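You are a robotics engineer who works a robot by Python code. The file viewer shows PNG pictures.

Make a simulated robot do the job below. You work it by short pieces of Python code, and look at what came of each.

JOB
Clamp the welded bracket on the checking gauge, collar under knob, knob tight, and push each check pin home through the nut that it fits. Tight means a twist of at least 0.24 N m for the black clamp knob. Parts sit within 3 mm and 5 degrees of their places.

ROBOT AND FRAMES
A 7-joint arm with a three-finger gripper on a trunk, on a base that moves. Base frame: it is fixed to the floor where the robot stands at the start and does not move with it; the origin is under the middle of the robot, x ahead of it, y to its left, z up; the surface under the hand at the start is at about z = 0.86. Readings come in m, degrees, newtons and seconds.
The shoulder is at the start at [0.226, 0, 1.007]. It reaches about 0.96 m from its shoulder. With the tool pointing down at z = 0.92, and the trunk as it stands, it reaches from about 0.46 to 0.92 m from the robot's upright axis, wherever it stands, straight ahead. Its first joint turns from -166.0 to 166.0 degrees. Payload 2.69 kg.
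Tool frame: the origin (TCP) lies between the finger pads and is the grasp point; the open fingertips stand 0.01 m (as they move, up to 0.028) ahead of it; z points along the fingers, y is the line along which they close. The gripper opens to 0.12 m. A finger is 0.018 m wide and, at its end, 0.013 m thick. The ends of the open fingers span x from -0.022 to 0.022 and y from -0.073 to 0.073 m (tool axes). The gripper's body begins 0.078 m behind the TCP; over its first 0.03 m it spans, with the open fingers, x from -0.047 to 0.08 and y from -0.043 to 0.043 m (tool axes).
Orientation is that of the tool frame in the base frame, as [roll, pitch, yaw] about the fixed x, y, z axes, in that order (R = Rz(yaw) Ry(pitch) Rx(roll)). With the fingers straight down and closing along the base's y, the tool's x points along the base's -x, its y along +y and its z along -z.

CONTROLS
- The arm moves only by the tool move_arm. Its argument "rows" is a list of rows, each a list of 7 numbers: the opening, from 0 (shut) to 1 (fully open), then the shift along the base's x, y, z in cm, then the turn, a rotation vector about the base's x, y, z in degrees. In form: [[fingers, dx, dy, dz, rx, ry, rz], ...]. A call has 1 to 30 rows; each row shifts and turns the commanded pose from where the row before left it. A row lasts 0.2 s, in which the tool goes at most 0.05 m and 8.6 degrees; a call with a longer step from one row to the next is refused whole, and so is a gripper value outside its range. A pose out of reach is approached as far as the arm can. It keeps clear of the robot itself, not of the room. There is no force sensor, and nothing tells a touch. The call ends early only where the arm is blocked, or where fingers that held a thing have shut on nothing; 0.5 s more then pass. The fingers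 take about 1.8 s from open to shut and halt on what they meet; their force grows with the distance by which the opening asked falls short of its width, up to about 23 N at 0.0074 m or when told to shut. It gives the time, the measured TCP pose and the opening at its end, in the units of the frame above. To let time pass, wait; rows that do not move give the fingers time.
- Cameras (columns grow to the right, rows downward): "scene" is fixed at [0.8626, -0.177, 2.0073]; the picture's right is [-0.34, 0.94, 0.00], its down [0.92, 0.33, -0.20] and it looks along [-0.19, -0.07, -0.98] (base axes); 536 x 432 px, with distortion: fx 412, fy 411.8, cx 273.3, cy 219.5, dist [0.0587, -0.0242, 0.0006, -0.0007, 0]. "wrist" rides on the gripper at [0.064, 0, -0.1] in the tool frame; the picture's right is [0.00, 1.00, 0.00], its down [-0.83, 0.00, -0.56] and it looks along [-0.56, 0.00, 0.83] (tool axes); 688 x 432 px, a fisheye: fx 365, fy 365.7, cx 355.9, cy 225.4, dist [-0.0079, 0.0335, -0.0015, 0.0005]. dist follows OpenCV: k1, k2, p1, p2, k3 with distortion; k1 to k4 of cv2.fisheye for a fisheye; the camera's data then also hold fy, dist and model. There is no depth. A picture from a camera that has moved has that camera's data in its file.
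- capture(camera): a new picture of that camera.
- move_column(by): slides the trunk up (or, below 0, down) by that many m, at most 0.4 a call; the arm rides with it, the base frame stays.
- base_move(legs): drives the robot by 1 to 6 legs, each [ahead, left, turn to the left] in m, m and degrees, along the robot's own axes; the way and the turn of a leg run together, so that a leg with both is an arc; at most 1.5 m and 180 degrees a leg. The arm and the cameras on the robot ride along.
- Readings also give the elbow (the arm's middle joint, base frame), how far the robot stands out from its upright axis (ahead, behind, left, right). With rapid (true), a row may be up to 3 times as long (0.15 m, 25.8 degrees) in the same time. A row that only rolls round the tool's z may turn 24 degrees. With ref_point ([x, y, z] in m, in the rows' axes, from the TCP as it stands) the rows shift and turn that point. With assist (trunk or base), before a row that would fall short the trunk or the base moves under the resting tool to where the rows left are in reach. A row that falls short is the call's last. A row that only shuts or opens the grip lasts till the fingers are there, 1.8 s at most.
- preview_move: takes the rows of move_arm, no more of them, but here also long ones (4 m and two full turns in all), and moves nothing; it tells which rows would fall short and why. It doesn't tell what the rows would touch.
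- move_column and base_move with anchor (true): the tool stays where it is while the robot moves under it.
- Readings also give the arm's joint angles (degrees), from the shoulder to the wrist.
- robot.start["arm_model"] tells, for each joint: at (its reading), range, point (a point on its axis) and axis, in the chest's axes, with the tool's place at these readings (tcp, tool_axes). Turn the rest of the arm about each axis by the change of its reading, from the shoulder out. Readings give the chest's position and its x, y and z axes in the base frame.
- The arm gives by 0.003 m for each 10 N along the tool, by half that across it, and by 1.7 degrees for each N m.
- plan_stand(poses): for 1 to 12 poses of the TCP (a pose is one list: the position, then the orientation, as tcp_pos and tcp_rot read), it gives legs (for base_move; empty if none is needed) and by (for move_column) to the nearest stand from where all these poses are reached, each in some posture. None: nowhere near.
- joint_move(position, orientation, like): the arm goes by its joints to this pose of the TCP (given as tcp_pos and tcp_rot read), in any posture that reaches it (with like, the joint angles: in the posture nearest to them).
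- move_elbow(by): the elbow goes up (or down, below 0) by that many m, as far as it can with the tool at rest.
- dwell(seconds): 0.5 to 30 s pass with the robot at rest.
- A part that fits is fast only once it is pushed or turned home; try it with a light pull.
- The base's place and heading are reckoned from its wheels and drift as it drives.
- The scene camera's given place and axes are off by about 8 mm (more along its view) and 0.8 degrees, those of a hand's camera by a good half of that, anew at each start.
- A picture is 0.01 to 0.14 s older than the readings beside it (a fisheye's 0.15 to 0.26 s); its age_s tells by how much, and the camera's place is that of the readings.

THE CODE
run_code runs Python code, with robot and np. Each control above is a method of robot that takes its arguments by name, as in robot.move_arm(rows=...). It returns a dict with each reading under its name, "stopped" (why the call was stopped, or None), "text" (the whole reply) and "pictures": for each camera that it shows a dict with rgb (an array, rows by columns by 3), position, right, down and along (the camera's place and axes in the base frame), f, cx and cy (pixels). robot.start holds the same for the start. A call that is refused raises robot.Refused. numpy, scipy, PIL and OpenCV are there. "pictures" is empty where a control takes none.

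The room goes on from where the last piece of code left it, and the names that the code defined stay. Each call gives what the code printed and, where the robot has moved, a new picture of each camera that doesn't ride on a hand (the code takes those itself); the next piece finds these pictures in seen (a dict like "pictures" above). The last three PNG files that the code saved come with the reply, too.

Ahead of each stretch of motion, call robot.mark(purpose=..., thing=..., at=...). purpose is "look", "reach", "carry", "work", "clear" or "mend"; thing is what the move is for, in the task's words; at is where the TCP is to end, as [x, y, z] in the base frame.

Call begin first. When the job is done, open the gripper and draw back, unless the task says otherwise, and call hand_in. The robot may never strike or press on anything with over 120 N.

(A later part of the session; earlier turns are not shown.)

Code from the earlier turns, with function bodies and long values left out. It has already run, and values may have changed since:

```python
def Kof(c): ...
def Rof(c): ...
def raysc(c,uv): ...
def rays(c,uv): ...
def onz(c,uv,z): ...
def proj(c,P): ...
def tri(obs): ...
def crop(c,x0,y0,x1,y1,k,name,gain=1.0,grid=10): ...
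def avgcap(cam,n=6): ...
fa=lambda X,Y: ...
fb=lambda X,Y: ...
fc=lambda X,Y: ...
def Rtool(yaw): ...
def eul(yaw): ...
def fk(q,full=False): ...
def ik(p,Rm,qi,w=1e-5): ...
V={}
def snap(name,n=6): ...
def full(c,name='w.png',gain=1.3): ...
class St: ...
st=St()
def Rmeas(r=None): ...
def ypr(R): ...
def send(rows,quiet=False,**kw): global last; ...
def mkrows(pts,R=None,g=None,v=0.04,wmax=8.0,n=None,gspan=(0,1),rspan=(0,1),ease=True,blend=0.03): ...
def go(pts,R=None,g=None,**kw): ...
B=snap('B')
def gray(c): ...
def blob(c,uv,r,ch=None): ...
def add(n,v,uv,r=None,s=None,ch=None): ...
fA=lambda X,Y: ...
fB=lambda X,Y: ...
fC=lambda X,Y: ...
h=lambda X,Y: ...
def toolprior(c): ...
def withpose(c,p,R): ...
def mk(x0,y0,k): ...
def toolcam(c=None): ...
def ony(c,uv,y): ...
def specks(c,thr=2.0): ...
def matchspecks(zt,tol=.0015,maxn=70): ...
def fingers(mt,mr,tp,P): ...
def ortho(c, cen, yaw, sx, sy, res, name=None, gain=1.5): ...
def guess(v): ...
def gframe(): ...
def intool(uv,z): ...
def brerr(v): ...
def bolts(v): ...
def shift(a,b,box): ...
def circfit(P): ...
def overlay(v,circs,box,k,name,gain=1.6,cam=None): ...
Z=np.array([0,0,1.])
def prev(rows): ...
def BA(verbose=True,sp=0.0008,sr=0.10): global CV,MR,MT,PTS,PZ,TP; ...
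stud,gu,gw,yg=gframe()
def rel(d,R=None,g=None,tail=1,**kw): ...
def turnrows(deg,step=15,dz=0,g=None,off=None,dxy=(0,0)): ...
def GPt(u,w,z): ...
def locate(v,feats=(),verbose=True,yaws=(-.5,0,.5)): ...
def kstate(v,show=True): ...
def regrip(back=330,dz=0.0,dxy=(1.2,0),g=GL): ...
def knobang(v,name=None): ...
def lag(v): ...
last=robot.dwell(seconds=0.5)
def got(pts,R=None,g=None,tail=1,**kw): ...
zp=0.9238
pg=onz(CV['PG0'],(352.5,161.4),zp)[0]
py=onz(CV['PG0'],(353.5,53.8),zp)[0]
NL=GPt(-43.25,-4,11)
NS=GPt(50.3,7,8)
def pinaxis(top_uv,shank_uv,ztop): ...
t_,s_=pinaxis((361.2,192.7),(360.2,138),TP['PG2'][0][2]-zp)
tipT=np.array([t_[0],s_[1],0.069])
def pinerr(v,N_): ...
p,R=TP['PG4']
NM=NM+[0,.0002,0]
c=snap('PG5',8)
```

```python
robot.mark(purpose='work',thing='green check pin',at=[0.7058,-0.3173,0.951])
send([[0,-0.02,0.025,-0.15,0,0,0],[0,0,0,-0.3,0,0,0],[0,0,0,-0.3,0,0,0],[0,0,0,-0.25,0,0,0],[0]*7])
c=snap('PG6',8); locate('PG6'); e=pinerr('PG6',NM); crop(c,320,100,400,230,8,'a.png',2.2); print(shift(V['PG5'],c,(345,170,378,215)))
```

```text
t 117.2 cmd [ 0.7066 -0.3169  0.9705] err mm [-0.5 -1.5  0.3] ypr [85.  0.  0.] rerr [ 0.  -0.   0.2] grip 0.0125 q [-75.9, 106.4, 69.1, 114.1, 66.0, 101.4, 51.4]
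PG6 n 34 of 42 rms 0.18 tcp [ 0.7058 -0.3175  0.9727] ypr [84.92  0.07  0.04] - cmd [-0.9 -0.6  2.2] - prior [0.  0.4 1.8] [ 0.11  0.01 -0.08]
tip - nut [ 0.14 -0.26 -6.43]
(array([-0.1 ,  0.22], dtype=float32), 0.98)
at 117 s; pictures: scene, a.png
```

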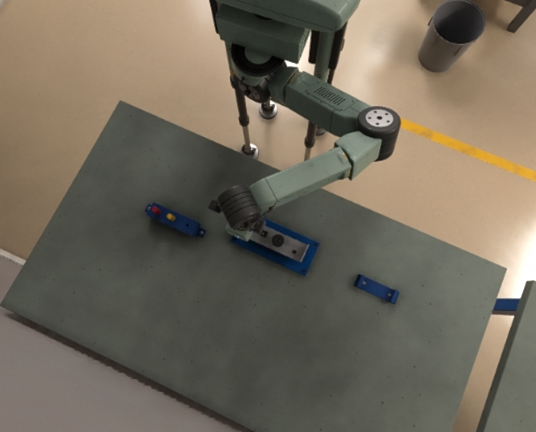

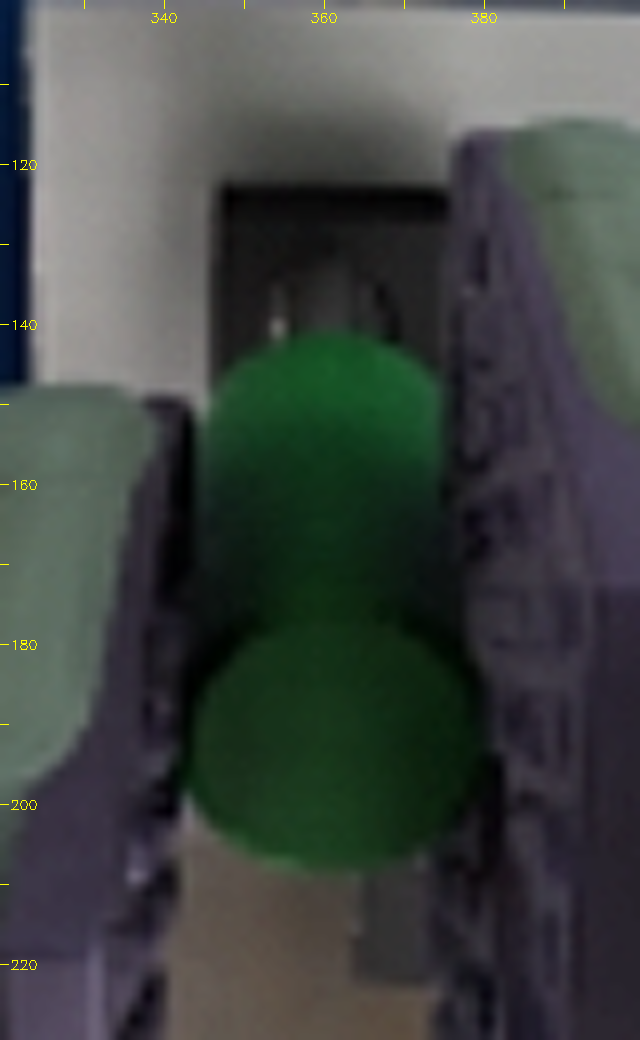

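```python
rel([0,0,-23],v=0.0045,tail=2)
c=snap('PG7',8); locate('PG7'); e=pinerr('PG7',NM); crop(c,320,100,400,230,8,'a.png',2.2); print(shift(V['PG5'],c,(345,170,378,215)))
```

```text
t 119.3 cmd [ 0.7066 -0.3169  0.9475] err mm [-0.9  0.5  4.6] ypr [84.9  -0.03 -0.3 ] rerr [-0.03 -0.3   0.1 ] grip 0.0125 q [-76.4, 104.9, 70.7, 116.1, 68.0, 99.7, 51.0]
PG7 n 34 of 41 rms 0.21 tcp [ 0.7047 -0.3172  0.9518] ypr [84.9  -0.09 -0.42] - cmd [-1.9 -0.3  4.3] - prior [-1.  -1.1 -0.6] [-0.02 -0.08 -0.06]
tip - nut [ -0.31  -0.16 -27.3 ]
(array([-0.47,  0.14], dtype=float32), 0.918)
at 119 s; pictures: scene, a.png
```

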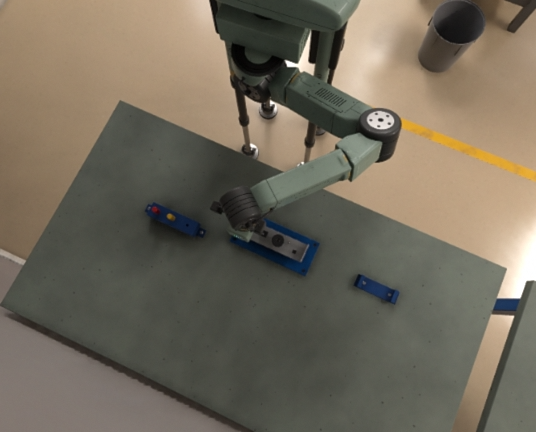

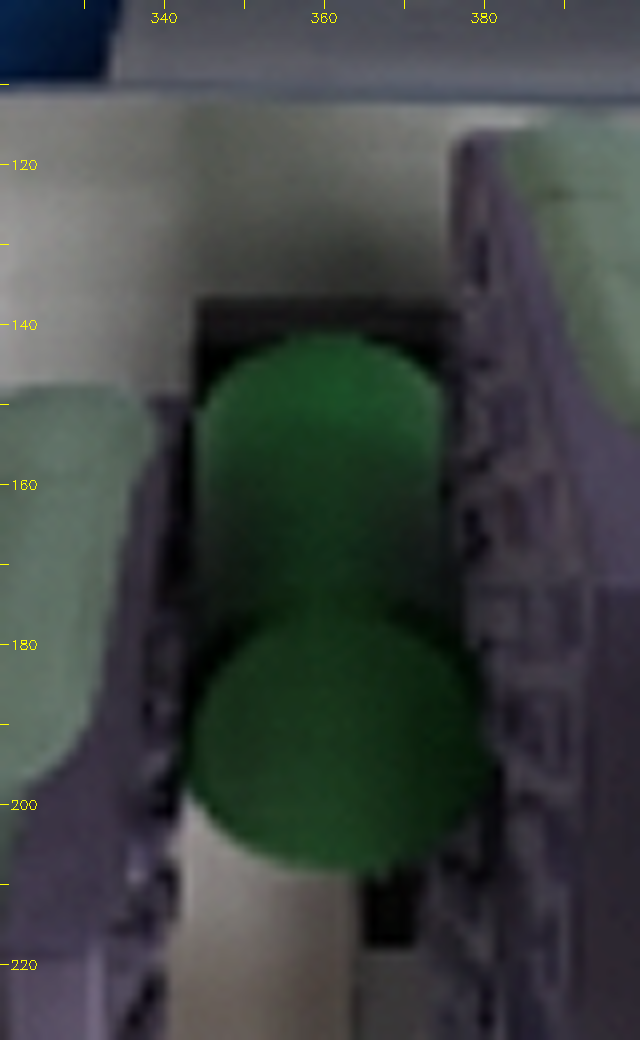

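```python
rel([0,0,-3],n=2,tail=2)
c=snap('PG8',8); locate('PG8'); e=pinerr('PG8',NM); crop(c,320,100,400,230,8,'a.png',2.2); print(shift(V['PG7'],c,(345,170,378,215)),shift(V['PG7'],c,(290,90,345,135)))
```

```text
t 120.2 cmd [ 0.7066 -0.3169  0.9445] err mm [-1.   0.5  7.6] ypr [84.9  -0.03 -0.3 ] rerr [-0.03 -0.3   0.1 ] grip 0.0125 q [-76.4, 104.9, 70.7, 116.1, 68.1, 99.7, 50.9]
PG8 n 36 of 48 rms 0.25 tcp [ 0.7046 -0.3173  0.9518] ypr [84.94 -0.1  -0.55] - cmd [-2.  -0.3  7.3] - prior [-1.  -1.2 -0.6] [-0.03 -0.15 -0.03]
tip - nut [ -0.32  -0.22 -27.34]
(array([-0.01, -0.01], dtype=float32), 0.999) (array([-0.02,  0.  ], dtype=float32), 1.0)
at 120 s; pictures: scene, a.png
```

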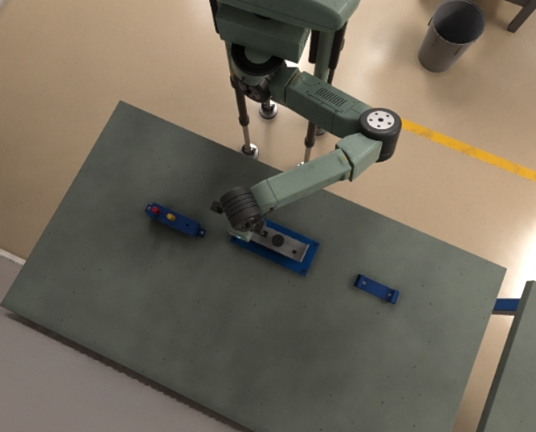

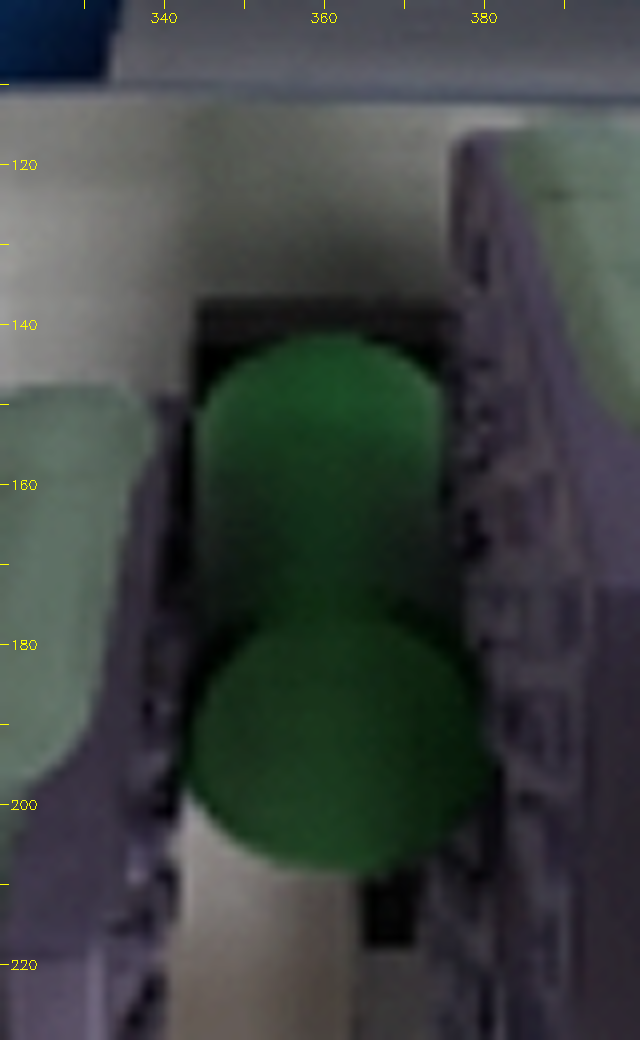

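```python
rel([-0.7,0,9.0],n=3,tail=2)
c=snap('PG9',8); locate('PG9'); e=pinerr('PG9',NM); crop(c,320,100,400,230,8,'a.png',2.2); print(shift(V['PG8'],c,(345,170,378,215)),shift(V['PG8'],c,(290,90,345,135)))
```

```text
t 121.3 cmd [ 0.7059 -0.3169  0.9535] err mm [-0.6  0.7  0.1] ypr [84.9  -0.13 -0.29] rerr [-0.13 -0.29  0.1 ] grip 0.0125 q [-76.5, 105.0, 70.4, 115.9, 67.7, 99.9, 51.1]
PG9 n 35 of 42 rms 0.21 tcp [ 0.7048 -0.3171  0.9534] ypr [84.88 -0.1  -0.28] - cmd [-1.1 -0.2 -0.1] - prior [-0.4 -1.4  0.2] [ 0.06 -0.02 -0.02]
tip - nut [ -0.41  -0.1  -25.71]
(array([-0.09, -0.19], dtype=float32), 0.996) (array([ 0.41, -1.27], dtype=float32), 0.987)
at 121 s; pictures: scene, a.png
```

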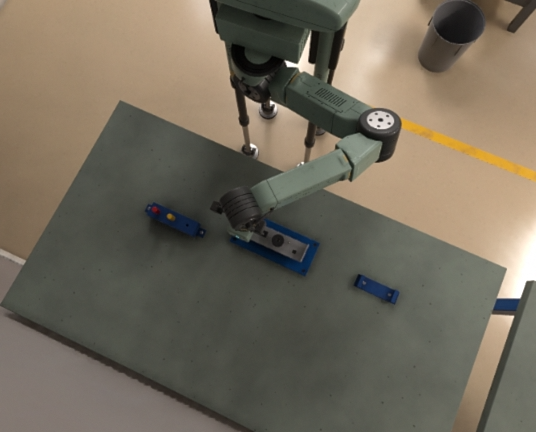

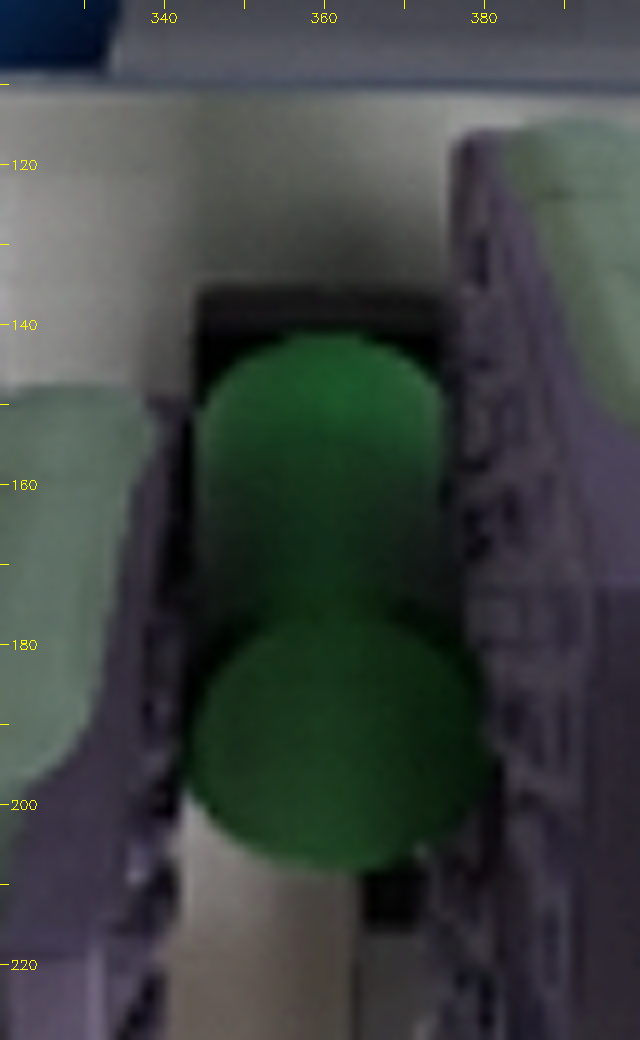

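```python
def edge1d(c,x0,x1,y0,y1,axis=0,ch=None):
    g=(c['rgb'].astype(float) if ch is None else c['rgb'][...,ch:ch+1].astype(float)).mean(2)[y0:y1,x0:x1]
    pr=g.mean(1-axis); return dict(zip(range(y0 if axis==0 else x0,999),pr.round(0).astype(int).tolist()))
for v in ('PG0','PG1','PG3'):
    ys={'PG0':(174,186),'PG1':(202,213),'PG3':(130,175)}[v]; xs={'PG0':(318,330),'PG1':(325,334),'PG3':(344,345)}[v]
    if v!='PG3': print(v,edge1d(V[v],*xs,*ys,0,0))
crop(B,60,40,180,120,12,'a.png',2.2); crop(V['PG0'],390,330,460,410,14,'b.png',1.0); crop(V['Y3'],495,70,575,160,11,'c.png',2.2)
hole=blob(V['PG3'],(361.5,121.7),9,2); print(hole)
for z in (.890,.892,.894): print(z,(onz(CV['PG3'],hole,z)[0]-pg)*1000)
```

```text
PG0 {174: 15, 175: 16, 176: 16, 177: 16, 178: 15, 179: 22, 180: 34, 181: 42, 182: 47, 183: 46, 184: 46, 185: 48}
PG1 {202: 14, 203: 15, 204: 14, 205: 14, 206: 16, 207: 27, 208: 38, 209: 48, 210: 50, 211: 50, 212: 51}
[361.5265 121.9015]
0.89 [  0.1121   0.7499 -33.8   ]
0.892 [  0.1035   0.1097 -31.8   ]
0.894 [  0.0949  -0.5305 -29.8   ]
at 121 s; pictures: a.png, b.png, c.png
```

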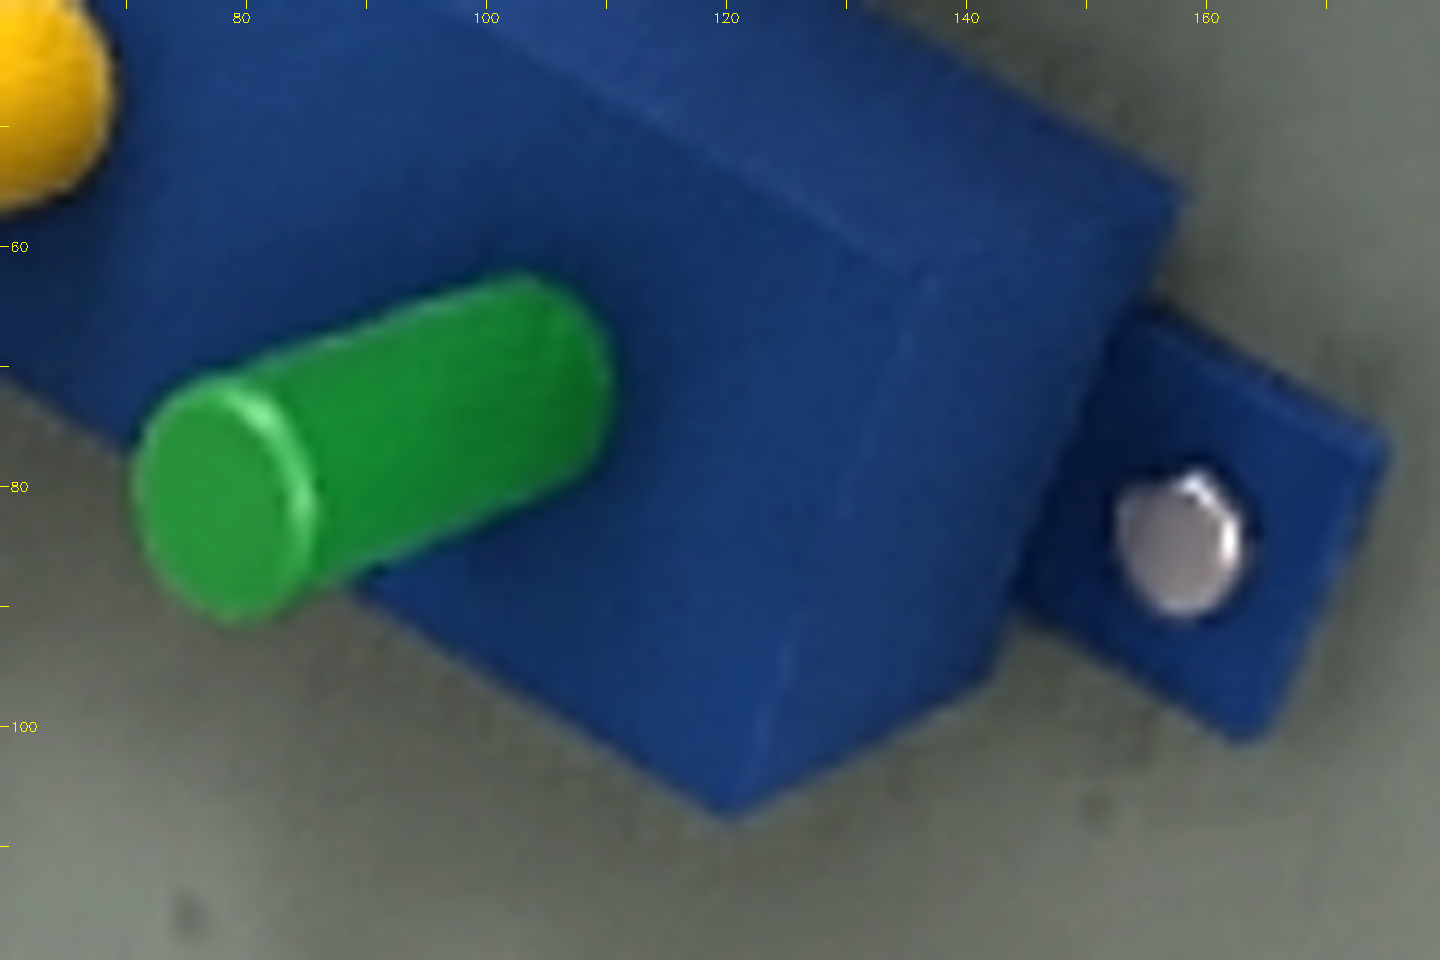

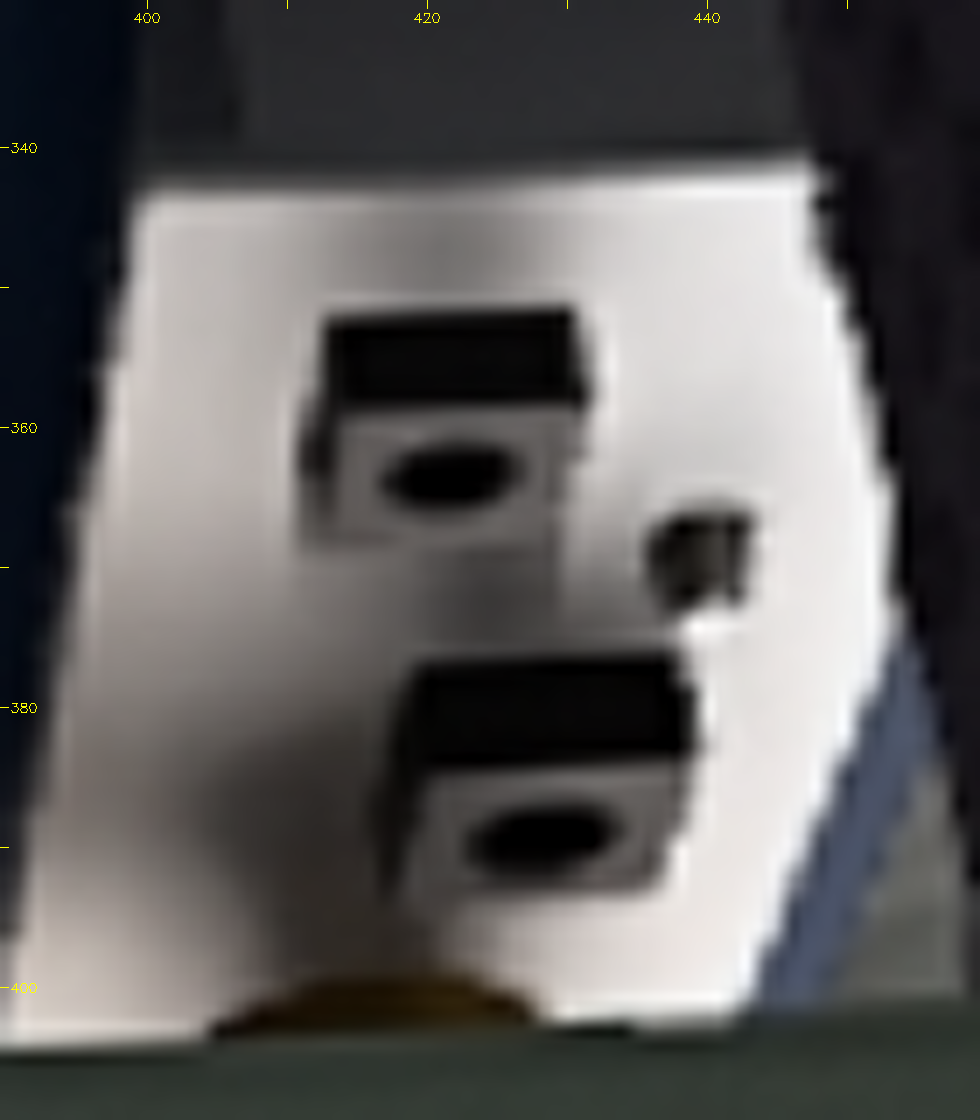

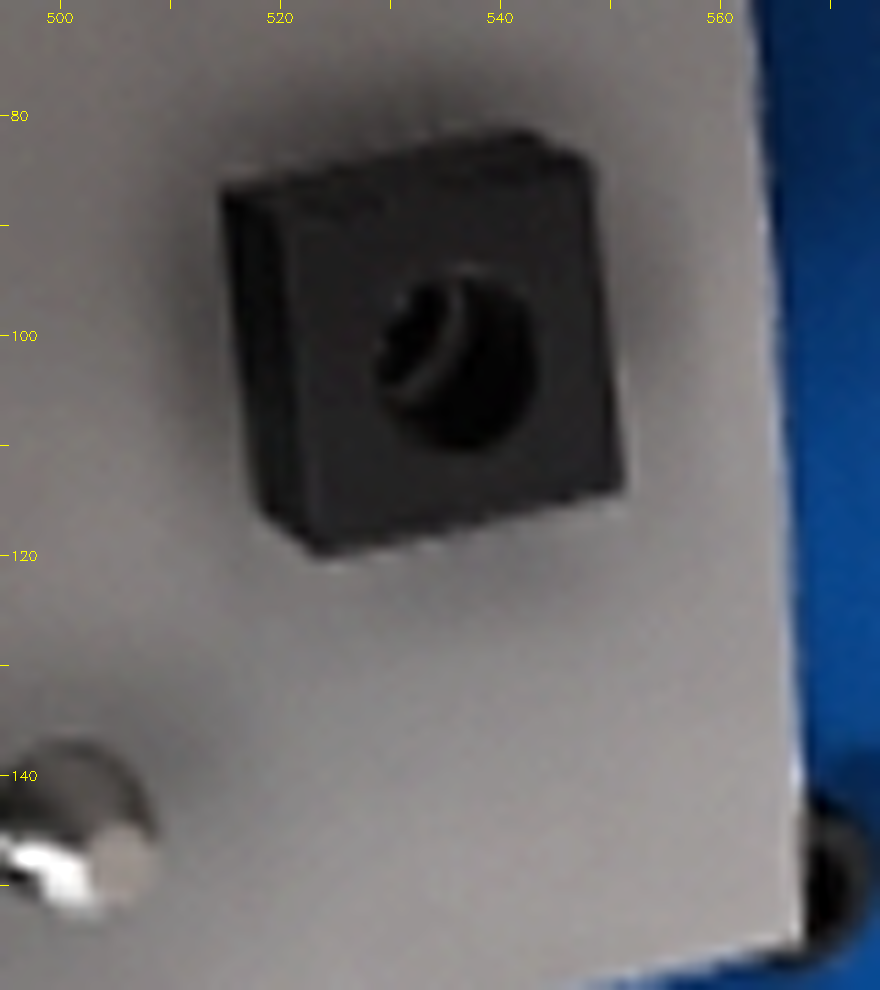

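```python
def heightat(cam,uv,xy):
    d=rays(cam,uv)[0];o=np.array(cam['position']);t=((np.array(xy)[:2]-o[:2])@d[:2])/(d[:2]@d[:2]);return o+t*d
g_=mk(390,330,14)
for nm,b_,t__ in (('medium',(450,312),(455,406)),('large',(545,657),(552,764))):
    P=onz(CV['PG0'],g_(*b_),stud[2]+.003)[0]; print(nm,(heightat(CV['PG0'],g_(*t__),P)-P)*1000)
print('hole tops',(heightat(CV['PG0'],g_(450,476),NM)-stud)[2]*1000,(heightat(CV['PG0'],g_(542,840),NL)-stud)[2]*1000)
b_=mk(60,40,12); cb=CV['B']; top=onz(cb,b_(217,505),zp)[0]; dirc=np.array(cb['position'])-top; dirc[2]=0; dirc/=np.linalg.norm(dirc)
overlay('B',[(top-.0007*Z,.007,(255,0,0)),(top-.030*Z,.007,(255,255,0)),(top-.032*Z,.007,(255,0,255))],(65,55,120,100),20,'a.png',2)
print('holder corner',tri([(cb,b_(730,828)),(CV['A'],mk(50,65,6)(1368,768)),(CV['W0'],mk(0,150,7)(255,684))]))
```

```text
medium [0.5077 0.0732 6.1486]
large [0.5642 0.0866 7.4281]
hole tops 9.688483224377542 11.352673318883566
holder corner (array([ 0.7653, -0.4633,  0.8923]), [0.23784326177497314, 0.14883671598277592, 0.08424977710337778])
at 121 s; pictures: a.png
```

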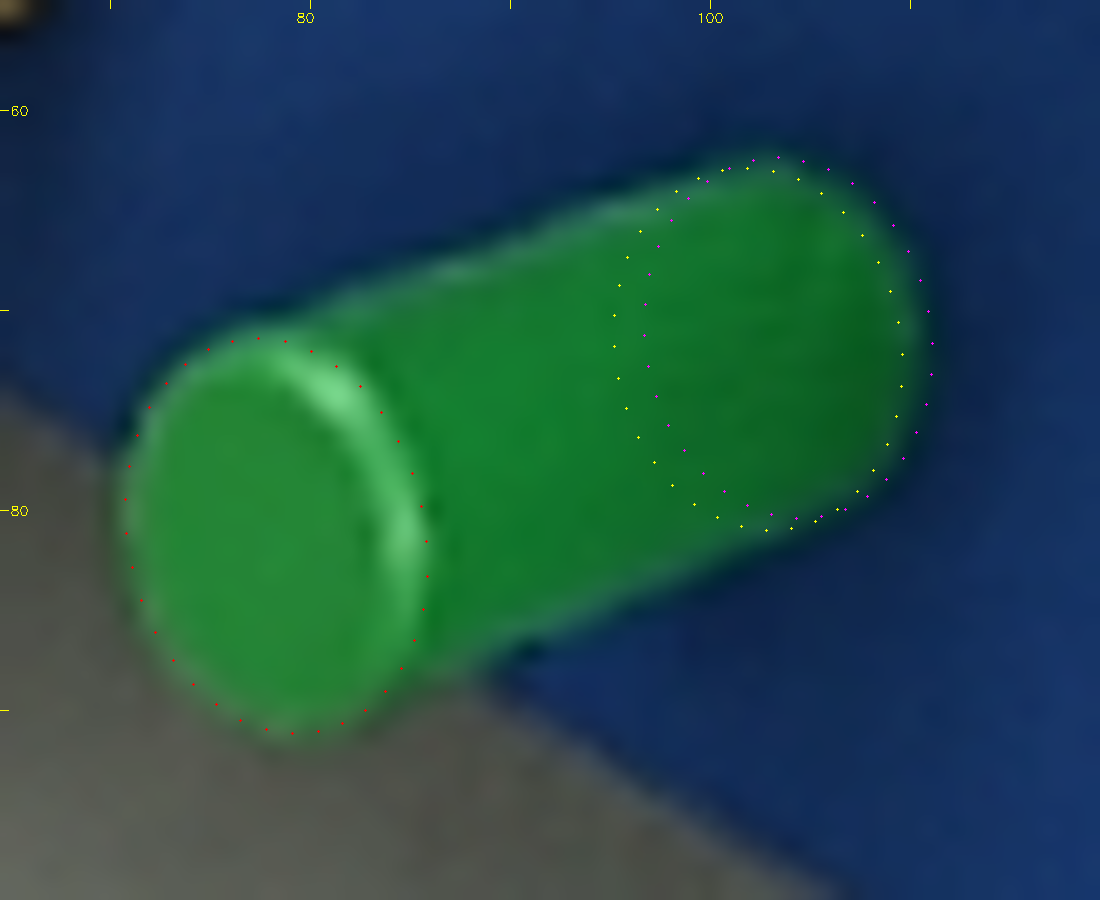

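```python
robot.mark(purpose='work',thing='green check pin',at=[0.7052,-0.3172,0.9518])
rel([0.3,0,27.5],v=0.008,tail=2)
c=snap('PG10',8); locate('PG10'); e=pinerr('PG10',NM); crop(c,320,100,400,180,8,'b.png',2.2)
assert np.hypot(*e[:2])<1.2
zc_=st.p[2]
got([st.p+[-(e[0])/1000,-(e[1]+.2)/1000,-0.0015],[st.p[0]-e[0]/1000,st.p[1]-(e[1]+.2)/1000,0.9445]],v=0.005,tail=2)
c=snap('PG11',8); locate('PG11'); e=pinerr('PG11',NM); print(shift(V['PG8'],c,(345,170,378,215)),shift(V['PG8'],c,(290,90,345,135)))
assert e[2]<-26.5
rel([0,0,8.6],n=3,tail=2)
c=snap('PG12',8); locate('PG12'); e=pinerr('PG12',NM); crop(c,320,100,400,230,8,'a.png',2.2); print(shift(V['PG11'],c,(345,170,378,215)),shift(V['PG11'],c,(290,90,345,135)))
```

```text
t 122.8 cmd [ 0.7062 -0.3169  0.981 ] err mm [-1.5  0.8  0.8] ypr [84.9  -0.09  0.11] rerr [-0.09  0.11  0.1 ] grip 0.0125 q [-76.0, 106.9, 68.0, 113.3, 65.0, 102.3, 51.7]
PG10 n 39 of 47 rms 0.19 tcp [ 0.7038 -0.3165  0.981 ] ypr [84.9  -0.21  0.03] - cmd [-2.4  0.5 -0. ] - prior [-1.2 -0.6 -0.6] [-0.06 -0.09  0.02]
tip - nut [-1.79  0.46  1.88]
Traceback (most recent call last):
  File "code67", line 5, in <module>
    assert np.hypot(*e[:2])<1.2
           ^^^^^^^^^^^^^^^^^^^^
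AssertionError
at 123 s; pictures: scene, b.png
```

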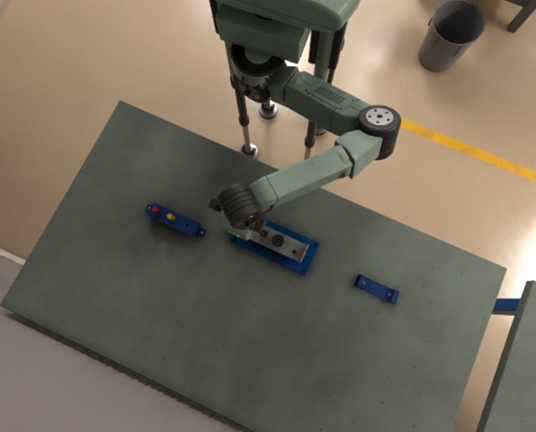

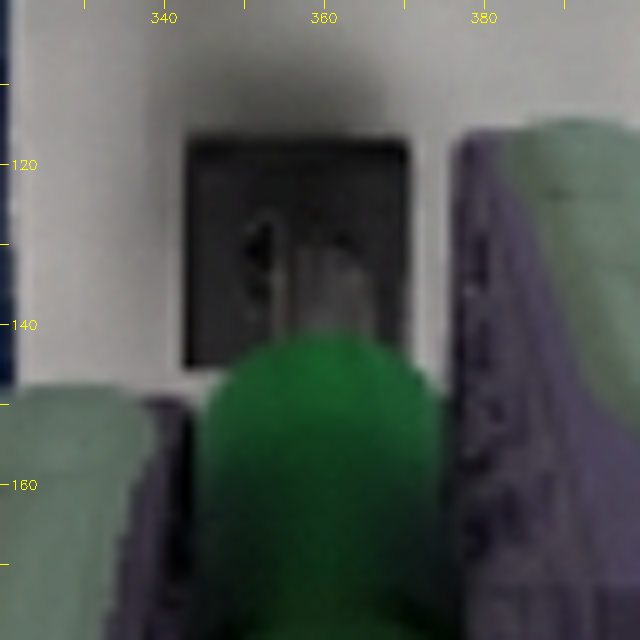

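```python
rel([1.5,-0.55,-0.7],n=1,tail=2)
c=snap('PG10',8); locate('PG10'); e=pinerr('PG10',NM); crop(c,320,100,400,180,8,'b.png',2.2)
assert np.hypot(e[0],e[1]+.2)<0.75
got([st.p+[-.0002,0,-0.004],[0.7068,-0.3170,0.9445]],v=0.005,tail=2)
c=snap('PG11',8); locate('PG11'); e=pinerr('PG11',NM); print(shift(V['PG8'],c,(345,170,378,215)),shift(V['PG8'],c,(290,90,345,135)))
assert e[2]<-26.5
rel([0,0,8.6],n=3,tail=2)
c=snap('PG12',8); locate('PG12'); e=pinerr('PG12',NM); crop(c,320,100,400,230,8,'a.png',2.2); print(shift(V['PG11'],c,(345,170,378,215)),shift(V['PG11'],c,(290,90,345,135)))
```

```text
t 123.5 cmd [ 0.7077 -0.3175  0.9803] err mm [-1.4  1.1 -0.3] ypr [84.9  -0.09  0.11] rerr [-0.09  0.11  0.1 ] grip 0.0125 q [-75.7, 106.9, 68.2, 113.2, 65.2, 102.2, 51.7]
PG10 n 40 of 48 rms 0.2 tcp [ 0.7054 -0.3171  0.9795] ypr [84.88 -0.13 -0.  ] - cmd [-2.4  0.4 -0.8] - prior [-0.9 -0.4 -0.3] [ 0.03 -0.07 -0.06]
tip - nut [-0.2  -0.08  0.43]
t 126.0 cmd [ 0.7068 -0.317   0.9445] err mm [ 0.8 -0.7  8.1] ypr [85.   -0.02 -0.2 ] rerr [-0.02 -0.2   0.2 ] grip 0.0125 q [-76.2, 104.7, 70.8, 115.7, 68.1, 99.9, 51.1]
PG11 n 36 of 43 rms 0.18 tcp [ 0.7055 -0.3168  0.9517] ypr [84.97 -0.17 -0.31] - cmd [-1.3  0.2  7.2] - prior [-1.3  0.2 -0.5] [-0.02 -0.1  -0.05]
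tip - nut [  0.27   0.13 -27.38]
(array([0.32, 0.1 ], dtype=float32), 0.993) (array([ 1.47, -0.72], dtype=float32), 0.988)
t 127.1 cmd [ 0.7068 -0.317   0.9531] err mm [ 0.3 -1.  -0. ] ypr [84.9   0.08 -0.21] rerr [ 0.08 -0.21  0.1 ] grip 0.0125 q [-76.3, 104.9, 70.5, 116.0, 67.9, 100.0, 51.0]
PG12 n 36 of 44 rms 0.17 tcp [ 0.705  -0.317   0.9521] ypr [84.91 -0.09 -0.31] - cmd [-1.8 -0.  -1. ] - prior [-1.   0.3 -1.1] [-0.07 -0.05 -0.02]
tip - nut [ -0.22   0.01 -27.02]
(array([-0.29, -0.11], dtype=float32), 0.988) (array([-0.99,  0.29], dtype=float32), 0.99)
at 127 s; pictures: scene, b.png, a.png
```

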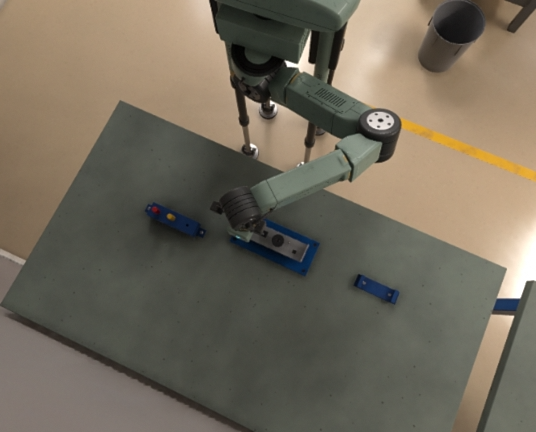

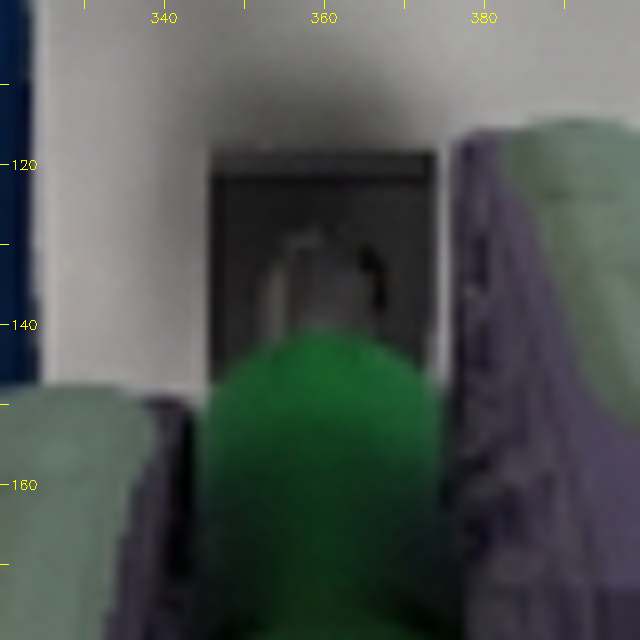

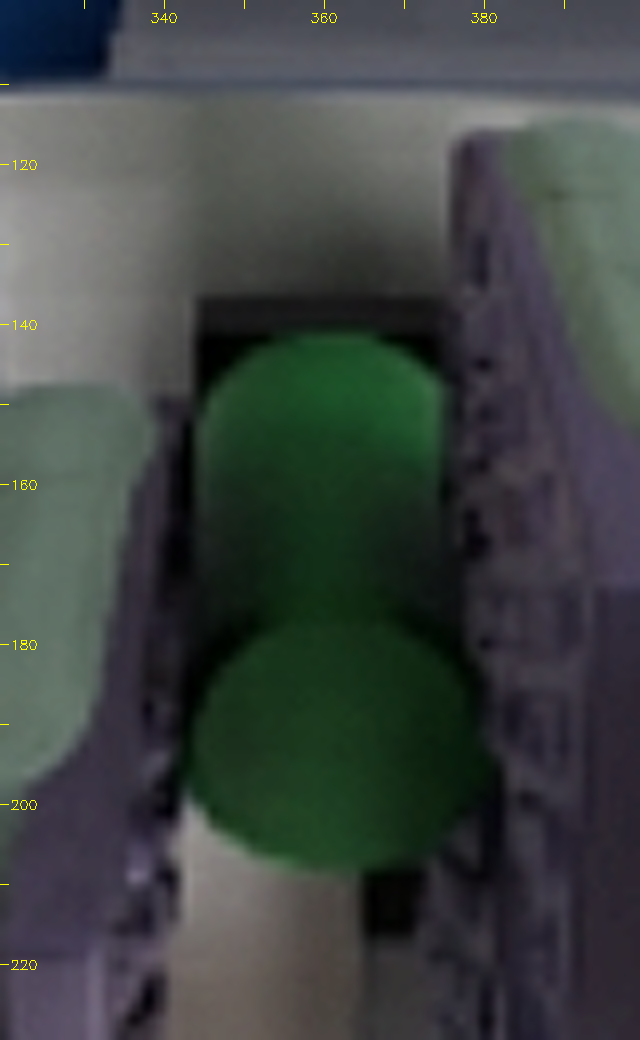

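```python
send([[0,0,0,-0.3,0,0,0]])
robot.mark(purpose='clear',thing='green check pin',at=[0.7052,-0.3172,0.951])
send([[0.22,0,0,0,0,0,0]])
c=snap('PG13',6); locate('PG13'); crop(c,300,100,420,230,7,'b.png',2.2)
VC=np.array([-0.0003,0.0005,0.011])
tg=py-Rtool(84.8).apply(VC)
robot.mark(purpose='reach',thing='yellow check pin',at=[float(x) for x in tg])
got([[st.p[0],st.p[1],1.0],[tg[0]+.0018,tg[1],0.995],[tg[0]+.0018,tg[1],0.960]],Rtool(84.8),0.22,v=0.04,tail=2,blend=.025)
c=snap('PY0'); locate('PY0'); crop(c,290,0,460,420,3,'a.png',1.6)
p,R=TP['PY0']; print(R.inv().apply(py-p)*1000, proj(CV['PY0'],py))
```

```text
t 127.6 cmd [ 0.7068 -0.317   0.9501] err mm [-0.8  0.2  1.4] ypr [84.9   0.07 -0.31] rerr [ 0.07 -0.31  0.1 ] grip 0.0125 q [-76.4, 104.8, 70.6, 116.1, 68.0, 99.9, 50.9]
t 128.4 cmd [ 0.7068 -0.317   0.9501] err mm [-1.7 -0.7  1.7] ypr [84.9  -0.19  0.12] rerr [-0.19  0.12  0.1 ] grip 0.0263 q [-76.3, 104.8, 70.7, 115.9, 67.8, 100.1, 51.0]
PG13 n 30 of 40 rms 0.18 tcp [ 0.7039 -0.3174  0.9507] ypr [84.91 -0.23  0.03] - cmd [-2.9 -0.4  0.6] - prior [-1.5 -0.5 -0.5] [-0.03 -0.09  0.02]
t 130.9 cmd [ 0.7412 -0.5313  0.96  ] err mm [0.3 0.6 0.6] ypr [84.9  -0.18  0.22] rerr [-0.18  0.22  0.1 ] grip 0.0263 q [-44.8, 111.3, 76.1, 108.2, 65.1, 95.6, 27.7]
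PY0 n 36 of 48 rms 0.23 tcp [ 0.7411 -0.5304  0.96  ] ypr [84.85 -0.14  0.15] - cmd [-0.1  0.9 -0. ] - prior [-1.7 -0.3 -0.7] [ 0.04 -0.04 -0.08]
[ 0.6597  2.0603 36.1709] [[364.0947 160.3344]]
at 131 s; pictures: scene, b.png, a.png
```

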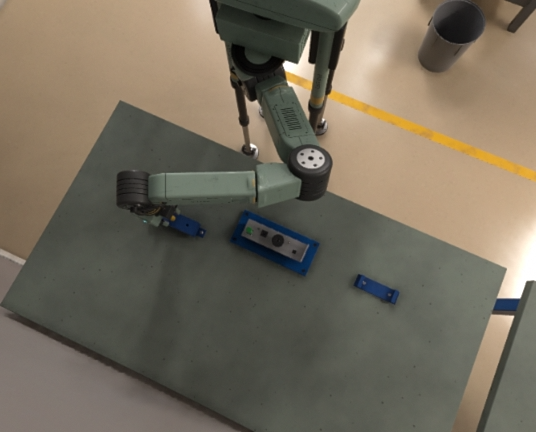

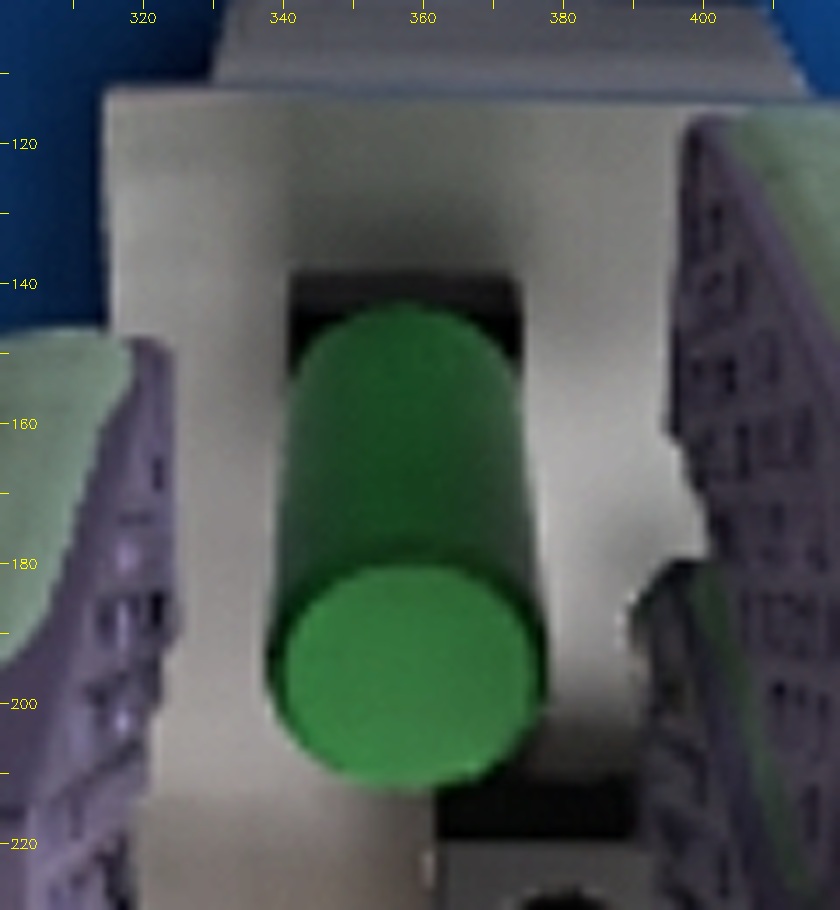

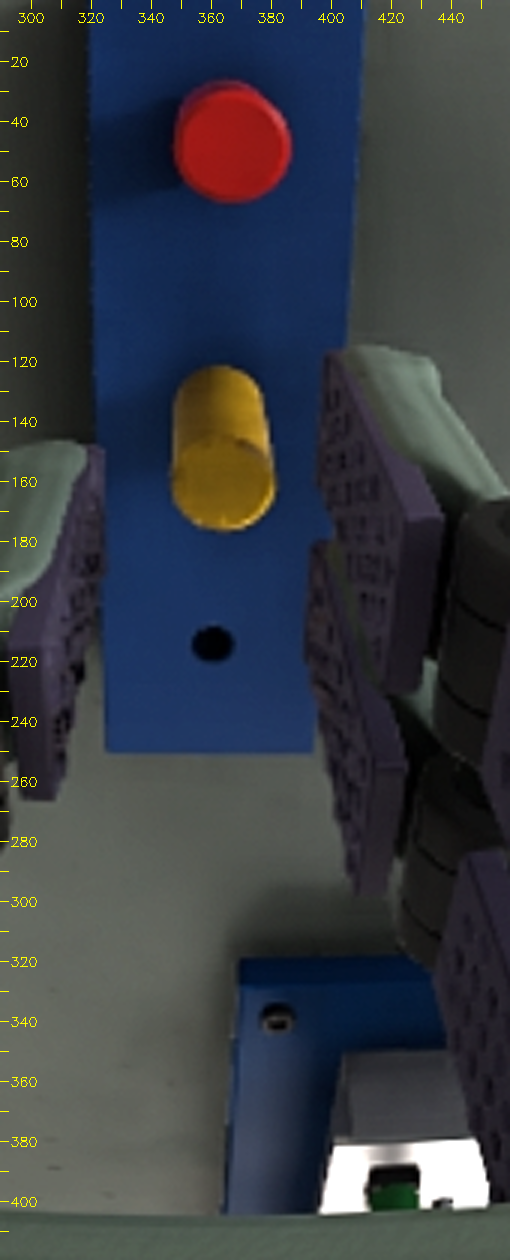

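```python
crop(V['PY0'],395,370,450,410,16,'c.png',1.5)
pr=onz(CV['PY0'],(367.2,48.2),zp)[0]; print('red',pr)
p,R=TP['PY0']; d=py-R.apply(VC)-p; print(d)
got([st.p+[d[0],d[1],d[2]*.4],st.p+d],None,0.19,v=0.012,gspan=(.5,1))
c=snap('PY1'); locate('PY1'); p,R=TP['PY1']; e=py-R.apply(VC)-p; print(e*1000)
assert np.hypot(*e[:2])<.002
send([[0.16,e[0]*70,e[1]*70,0,0,0,0],[0]*7])
c=snap('PY2'); locate('PY2'); crop(c,320,90,400,220,7,'b.png',1.8)
assert 0.009<last['grip_width']<0.015
robot.mark(purpose='carry',thing='yellow check pin',at=[float(st.p[0]),float(st.p[1]),0.99])
got([st.p+[0,0,0.055]],v=0.015,tail=0)
c=snap('PY3',10); crop(c,320,90,400,220,9,'a.png',1.8)
```

```text
red [ 0.7348 -0.5756  0.9238]
[-0.0017 -0.0009 -0.0252]
t 132.2 cmd [ 0.7395 -0.5321  0.9348] err mm [-1.   0.1  1. ] ypr [84.9  -0.19  0.12] rerr [-0.19  0.12  0.1 ] grip 0.0233 q [-44.9, 109.8, 78.2, 110.6, 67.1, 93.4, 26.6]
PY1 n 34 of 41 rms 0.22 tcp [ 0.7387 -0.5313  0.9358] ypr [84.84 -0.2   0.06] - cmd [-0.8  0.8  1. ] - prior [-0.3 -0.3  0.5] [ 0.   -0.05 -0.03]
[ 0.7323  0.0749 -1.0492]
t 133.3 cmd [ 0.74   -0.5321  0.9348] err mm [-1.5 -0.   0.9] ypr [84.9  -0.19  0.12] rerr [-0.19  0.12  0.1 ] grip 0.013 q [-44.8, 109.8, 78.2, 110.6, 67.2, 93.4, 26.6]
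PY2 n 34 of 41 rms 0.23 tcp [ 0.7394 -0.5316  0.9349] ypr [84.84 -0.21  0.09] - cmd [-0.6  0.5  0.1] - prior [ 0.4 -0.5 -0.4] [-0.   -0.02 -0.02]
t 134.8 cmd [ 0.74   -0.5321  0.9898] err mm [-3.   2.   2.3] ypr [84.9  -0.19  0.12] rerr [-0.19  0.12  0.1 ] grip 0.013 q [-44.7, 113.4, 73.2, 106.3, 62.4, 98.1, 28.0]
at 135 s; pictures: scene, c.png, b.png, a.png
```

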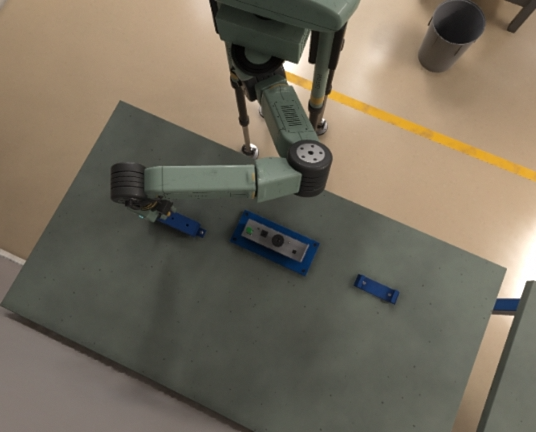

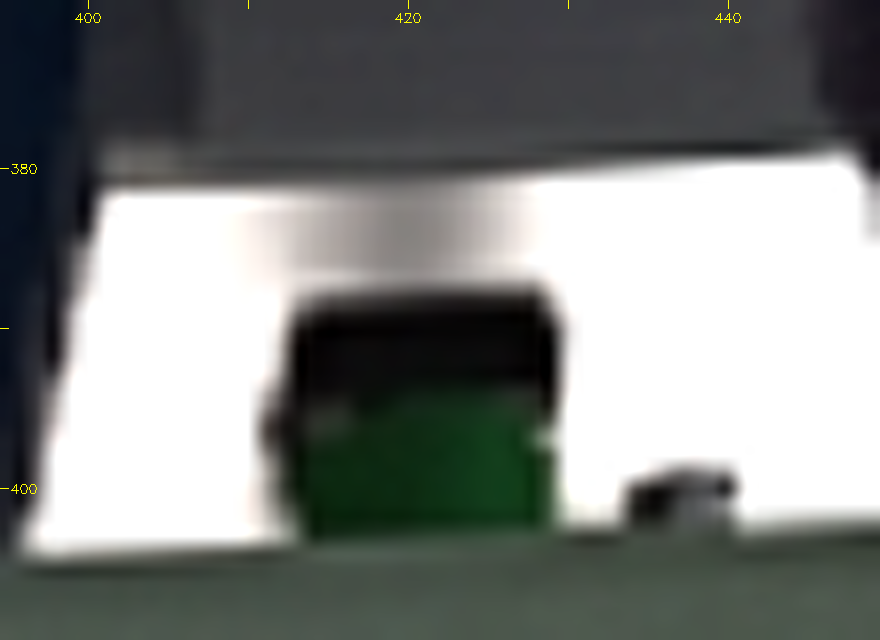

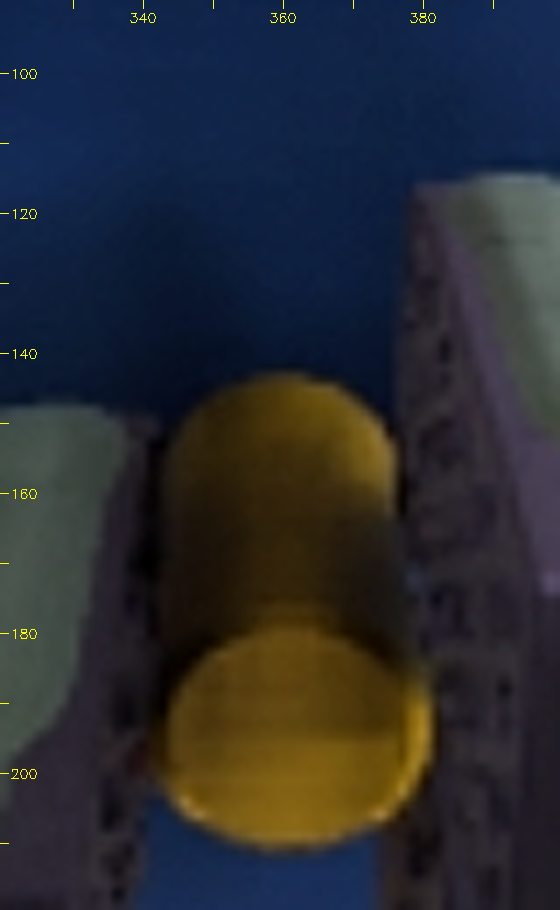

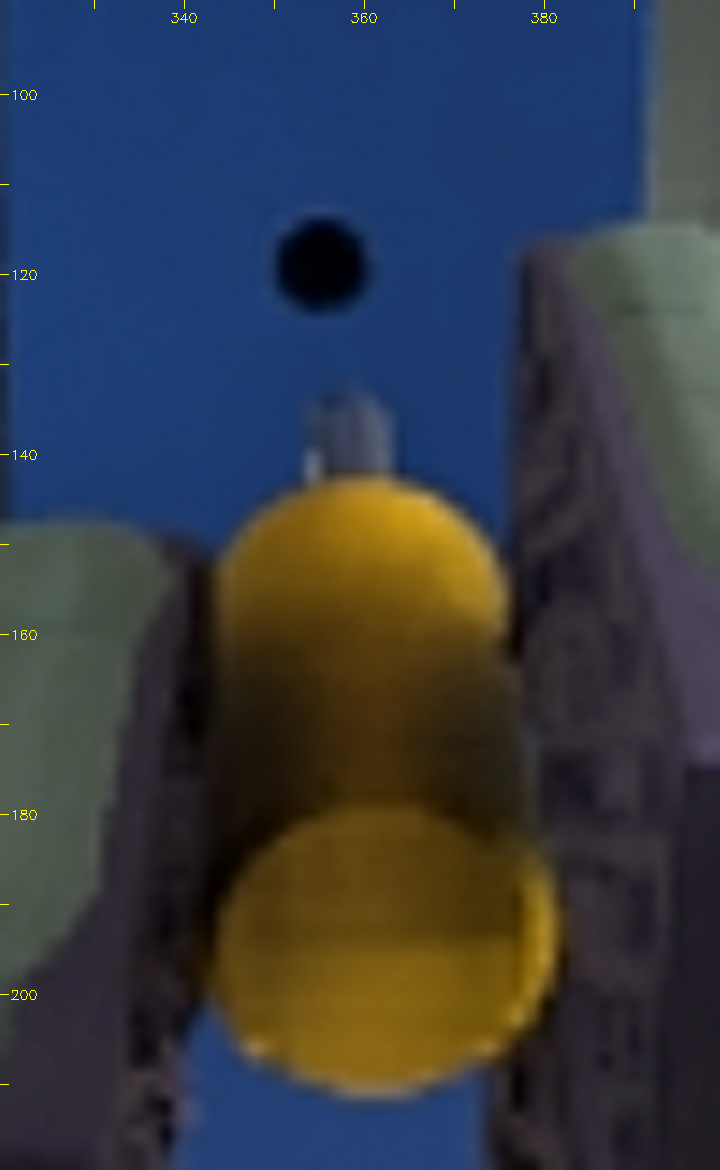

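```python
t_,s_=pinaxis((361.0,195.0),(358.4,139.5),TP['PY2'][0][2]-zp)
tipT=np.array([t_[0]+.0002,s_[1],0.0675])
tg=NS-Rtool(84.8).apply(tipT)
robot.mark(purpose='carry',thing='yellow check pin',at=[float(x) for x in tg])
rows=mkrows([[st.p[0]-.005,st.p[1]+.06,1.03],[tg[0]+.001,tg[1],1.03],[tg[0]+.001,tg[1],tg[2]+.010]],Rtool(84.8),v=0.04); print(prev(rows)['text'])
send(rows+[[0]*7]*2)
c=snap('PY4',10); locate('PY4'); e=pinerr('PY4',NS); p,R=TP['PY4']; full(c,'b.png')
overlay('PY4',[(NS,.0025,(255,0,0)),(p+R.apply(tipT),.0018,(0,255,255)),(p+R.apply(t_),.0063,(0,255,255)),(p+R.apply(t_+[0,0,.0315]),.007,(0,255,255))]+[(NS+.005*(a*gu+b*gw),.0001,(255,0,0)) for a in (-1,1) for b in (-1,1)],(320,100,400,220),9,'a.png',2.0)
```

```text
top [-1.4488  0.5117 11.1139] shank [-1.4488  0.0301 65.9756]
every row is in reach
t 137.7 cmd [ 0.7174 -0.1883  0.9862] err mm [-3.8  2.   0.3] ypr [84.9   0.01  0.1 ] rerr [0.01 0.1  0.1 ] grip 0.013 q [-84.2, 106.2, 70.7, 101.4, 69.7, 104.9, 72.6]
PY4 n 36 of 45 rms 0.13 tcp [ 0.713  -0.1865  0.9872] ypr [84.87  0.04 -0.01] - cmd [-4.4  1.8  1. ] - prior [-0.9 -0.7  0.7] [ 0.02 -0.12 -0.06]
tip - nut [-3.37  1.84 10.99]
at 138 s; pictures: scene, b.png, a.png
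```

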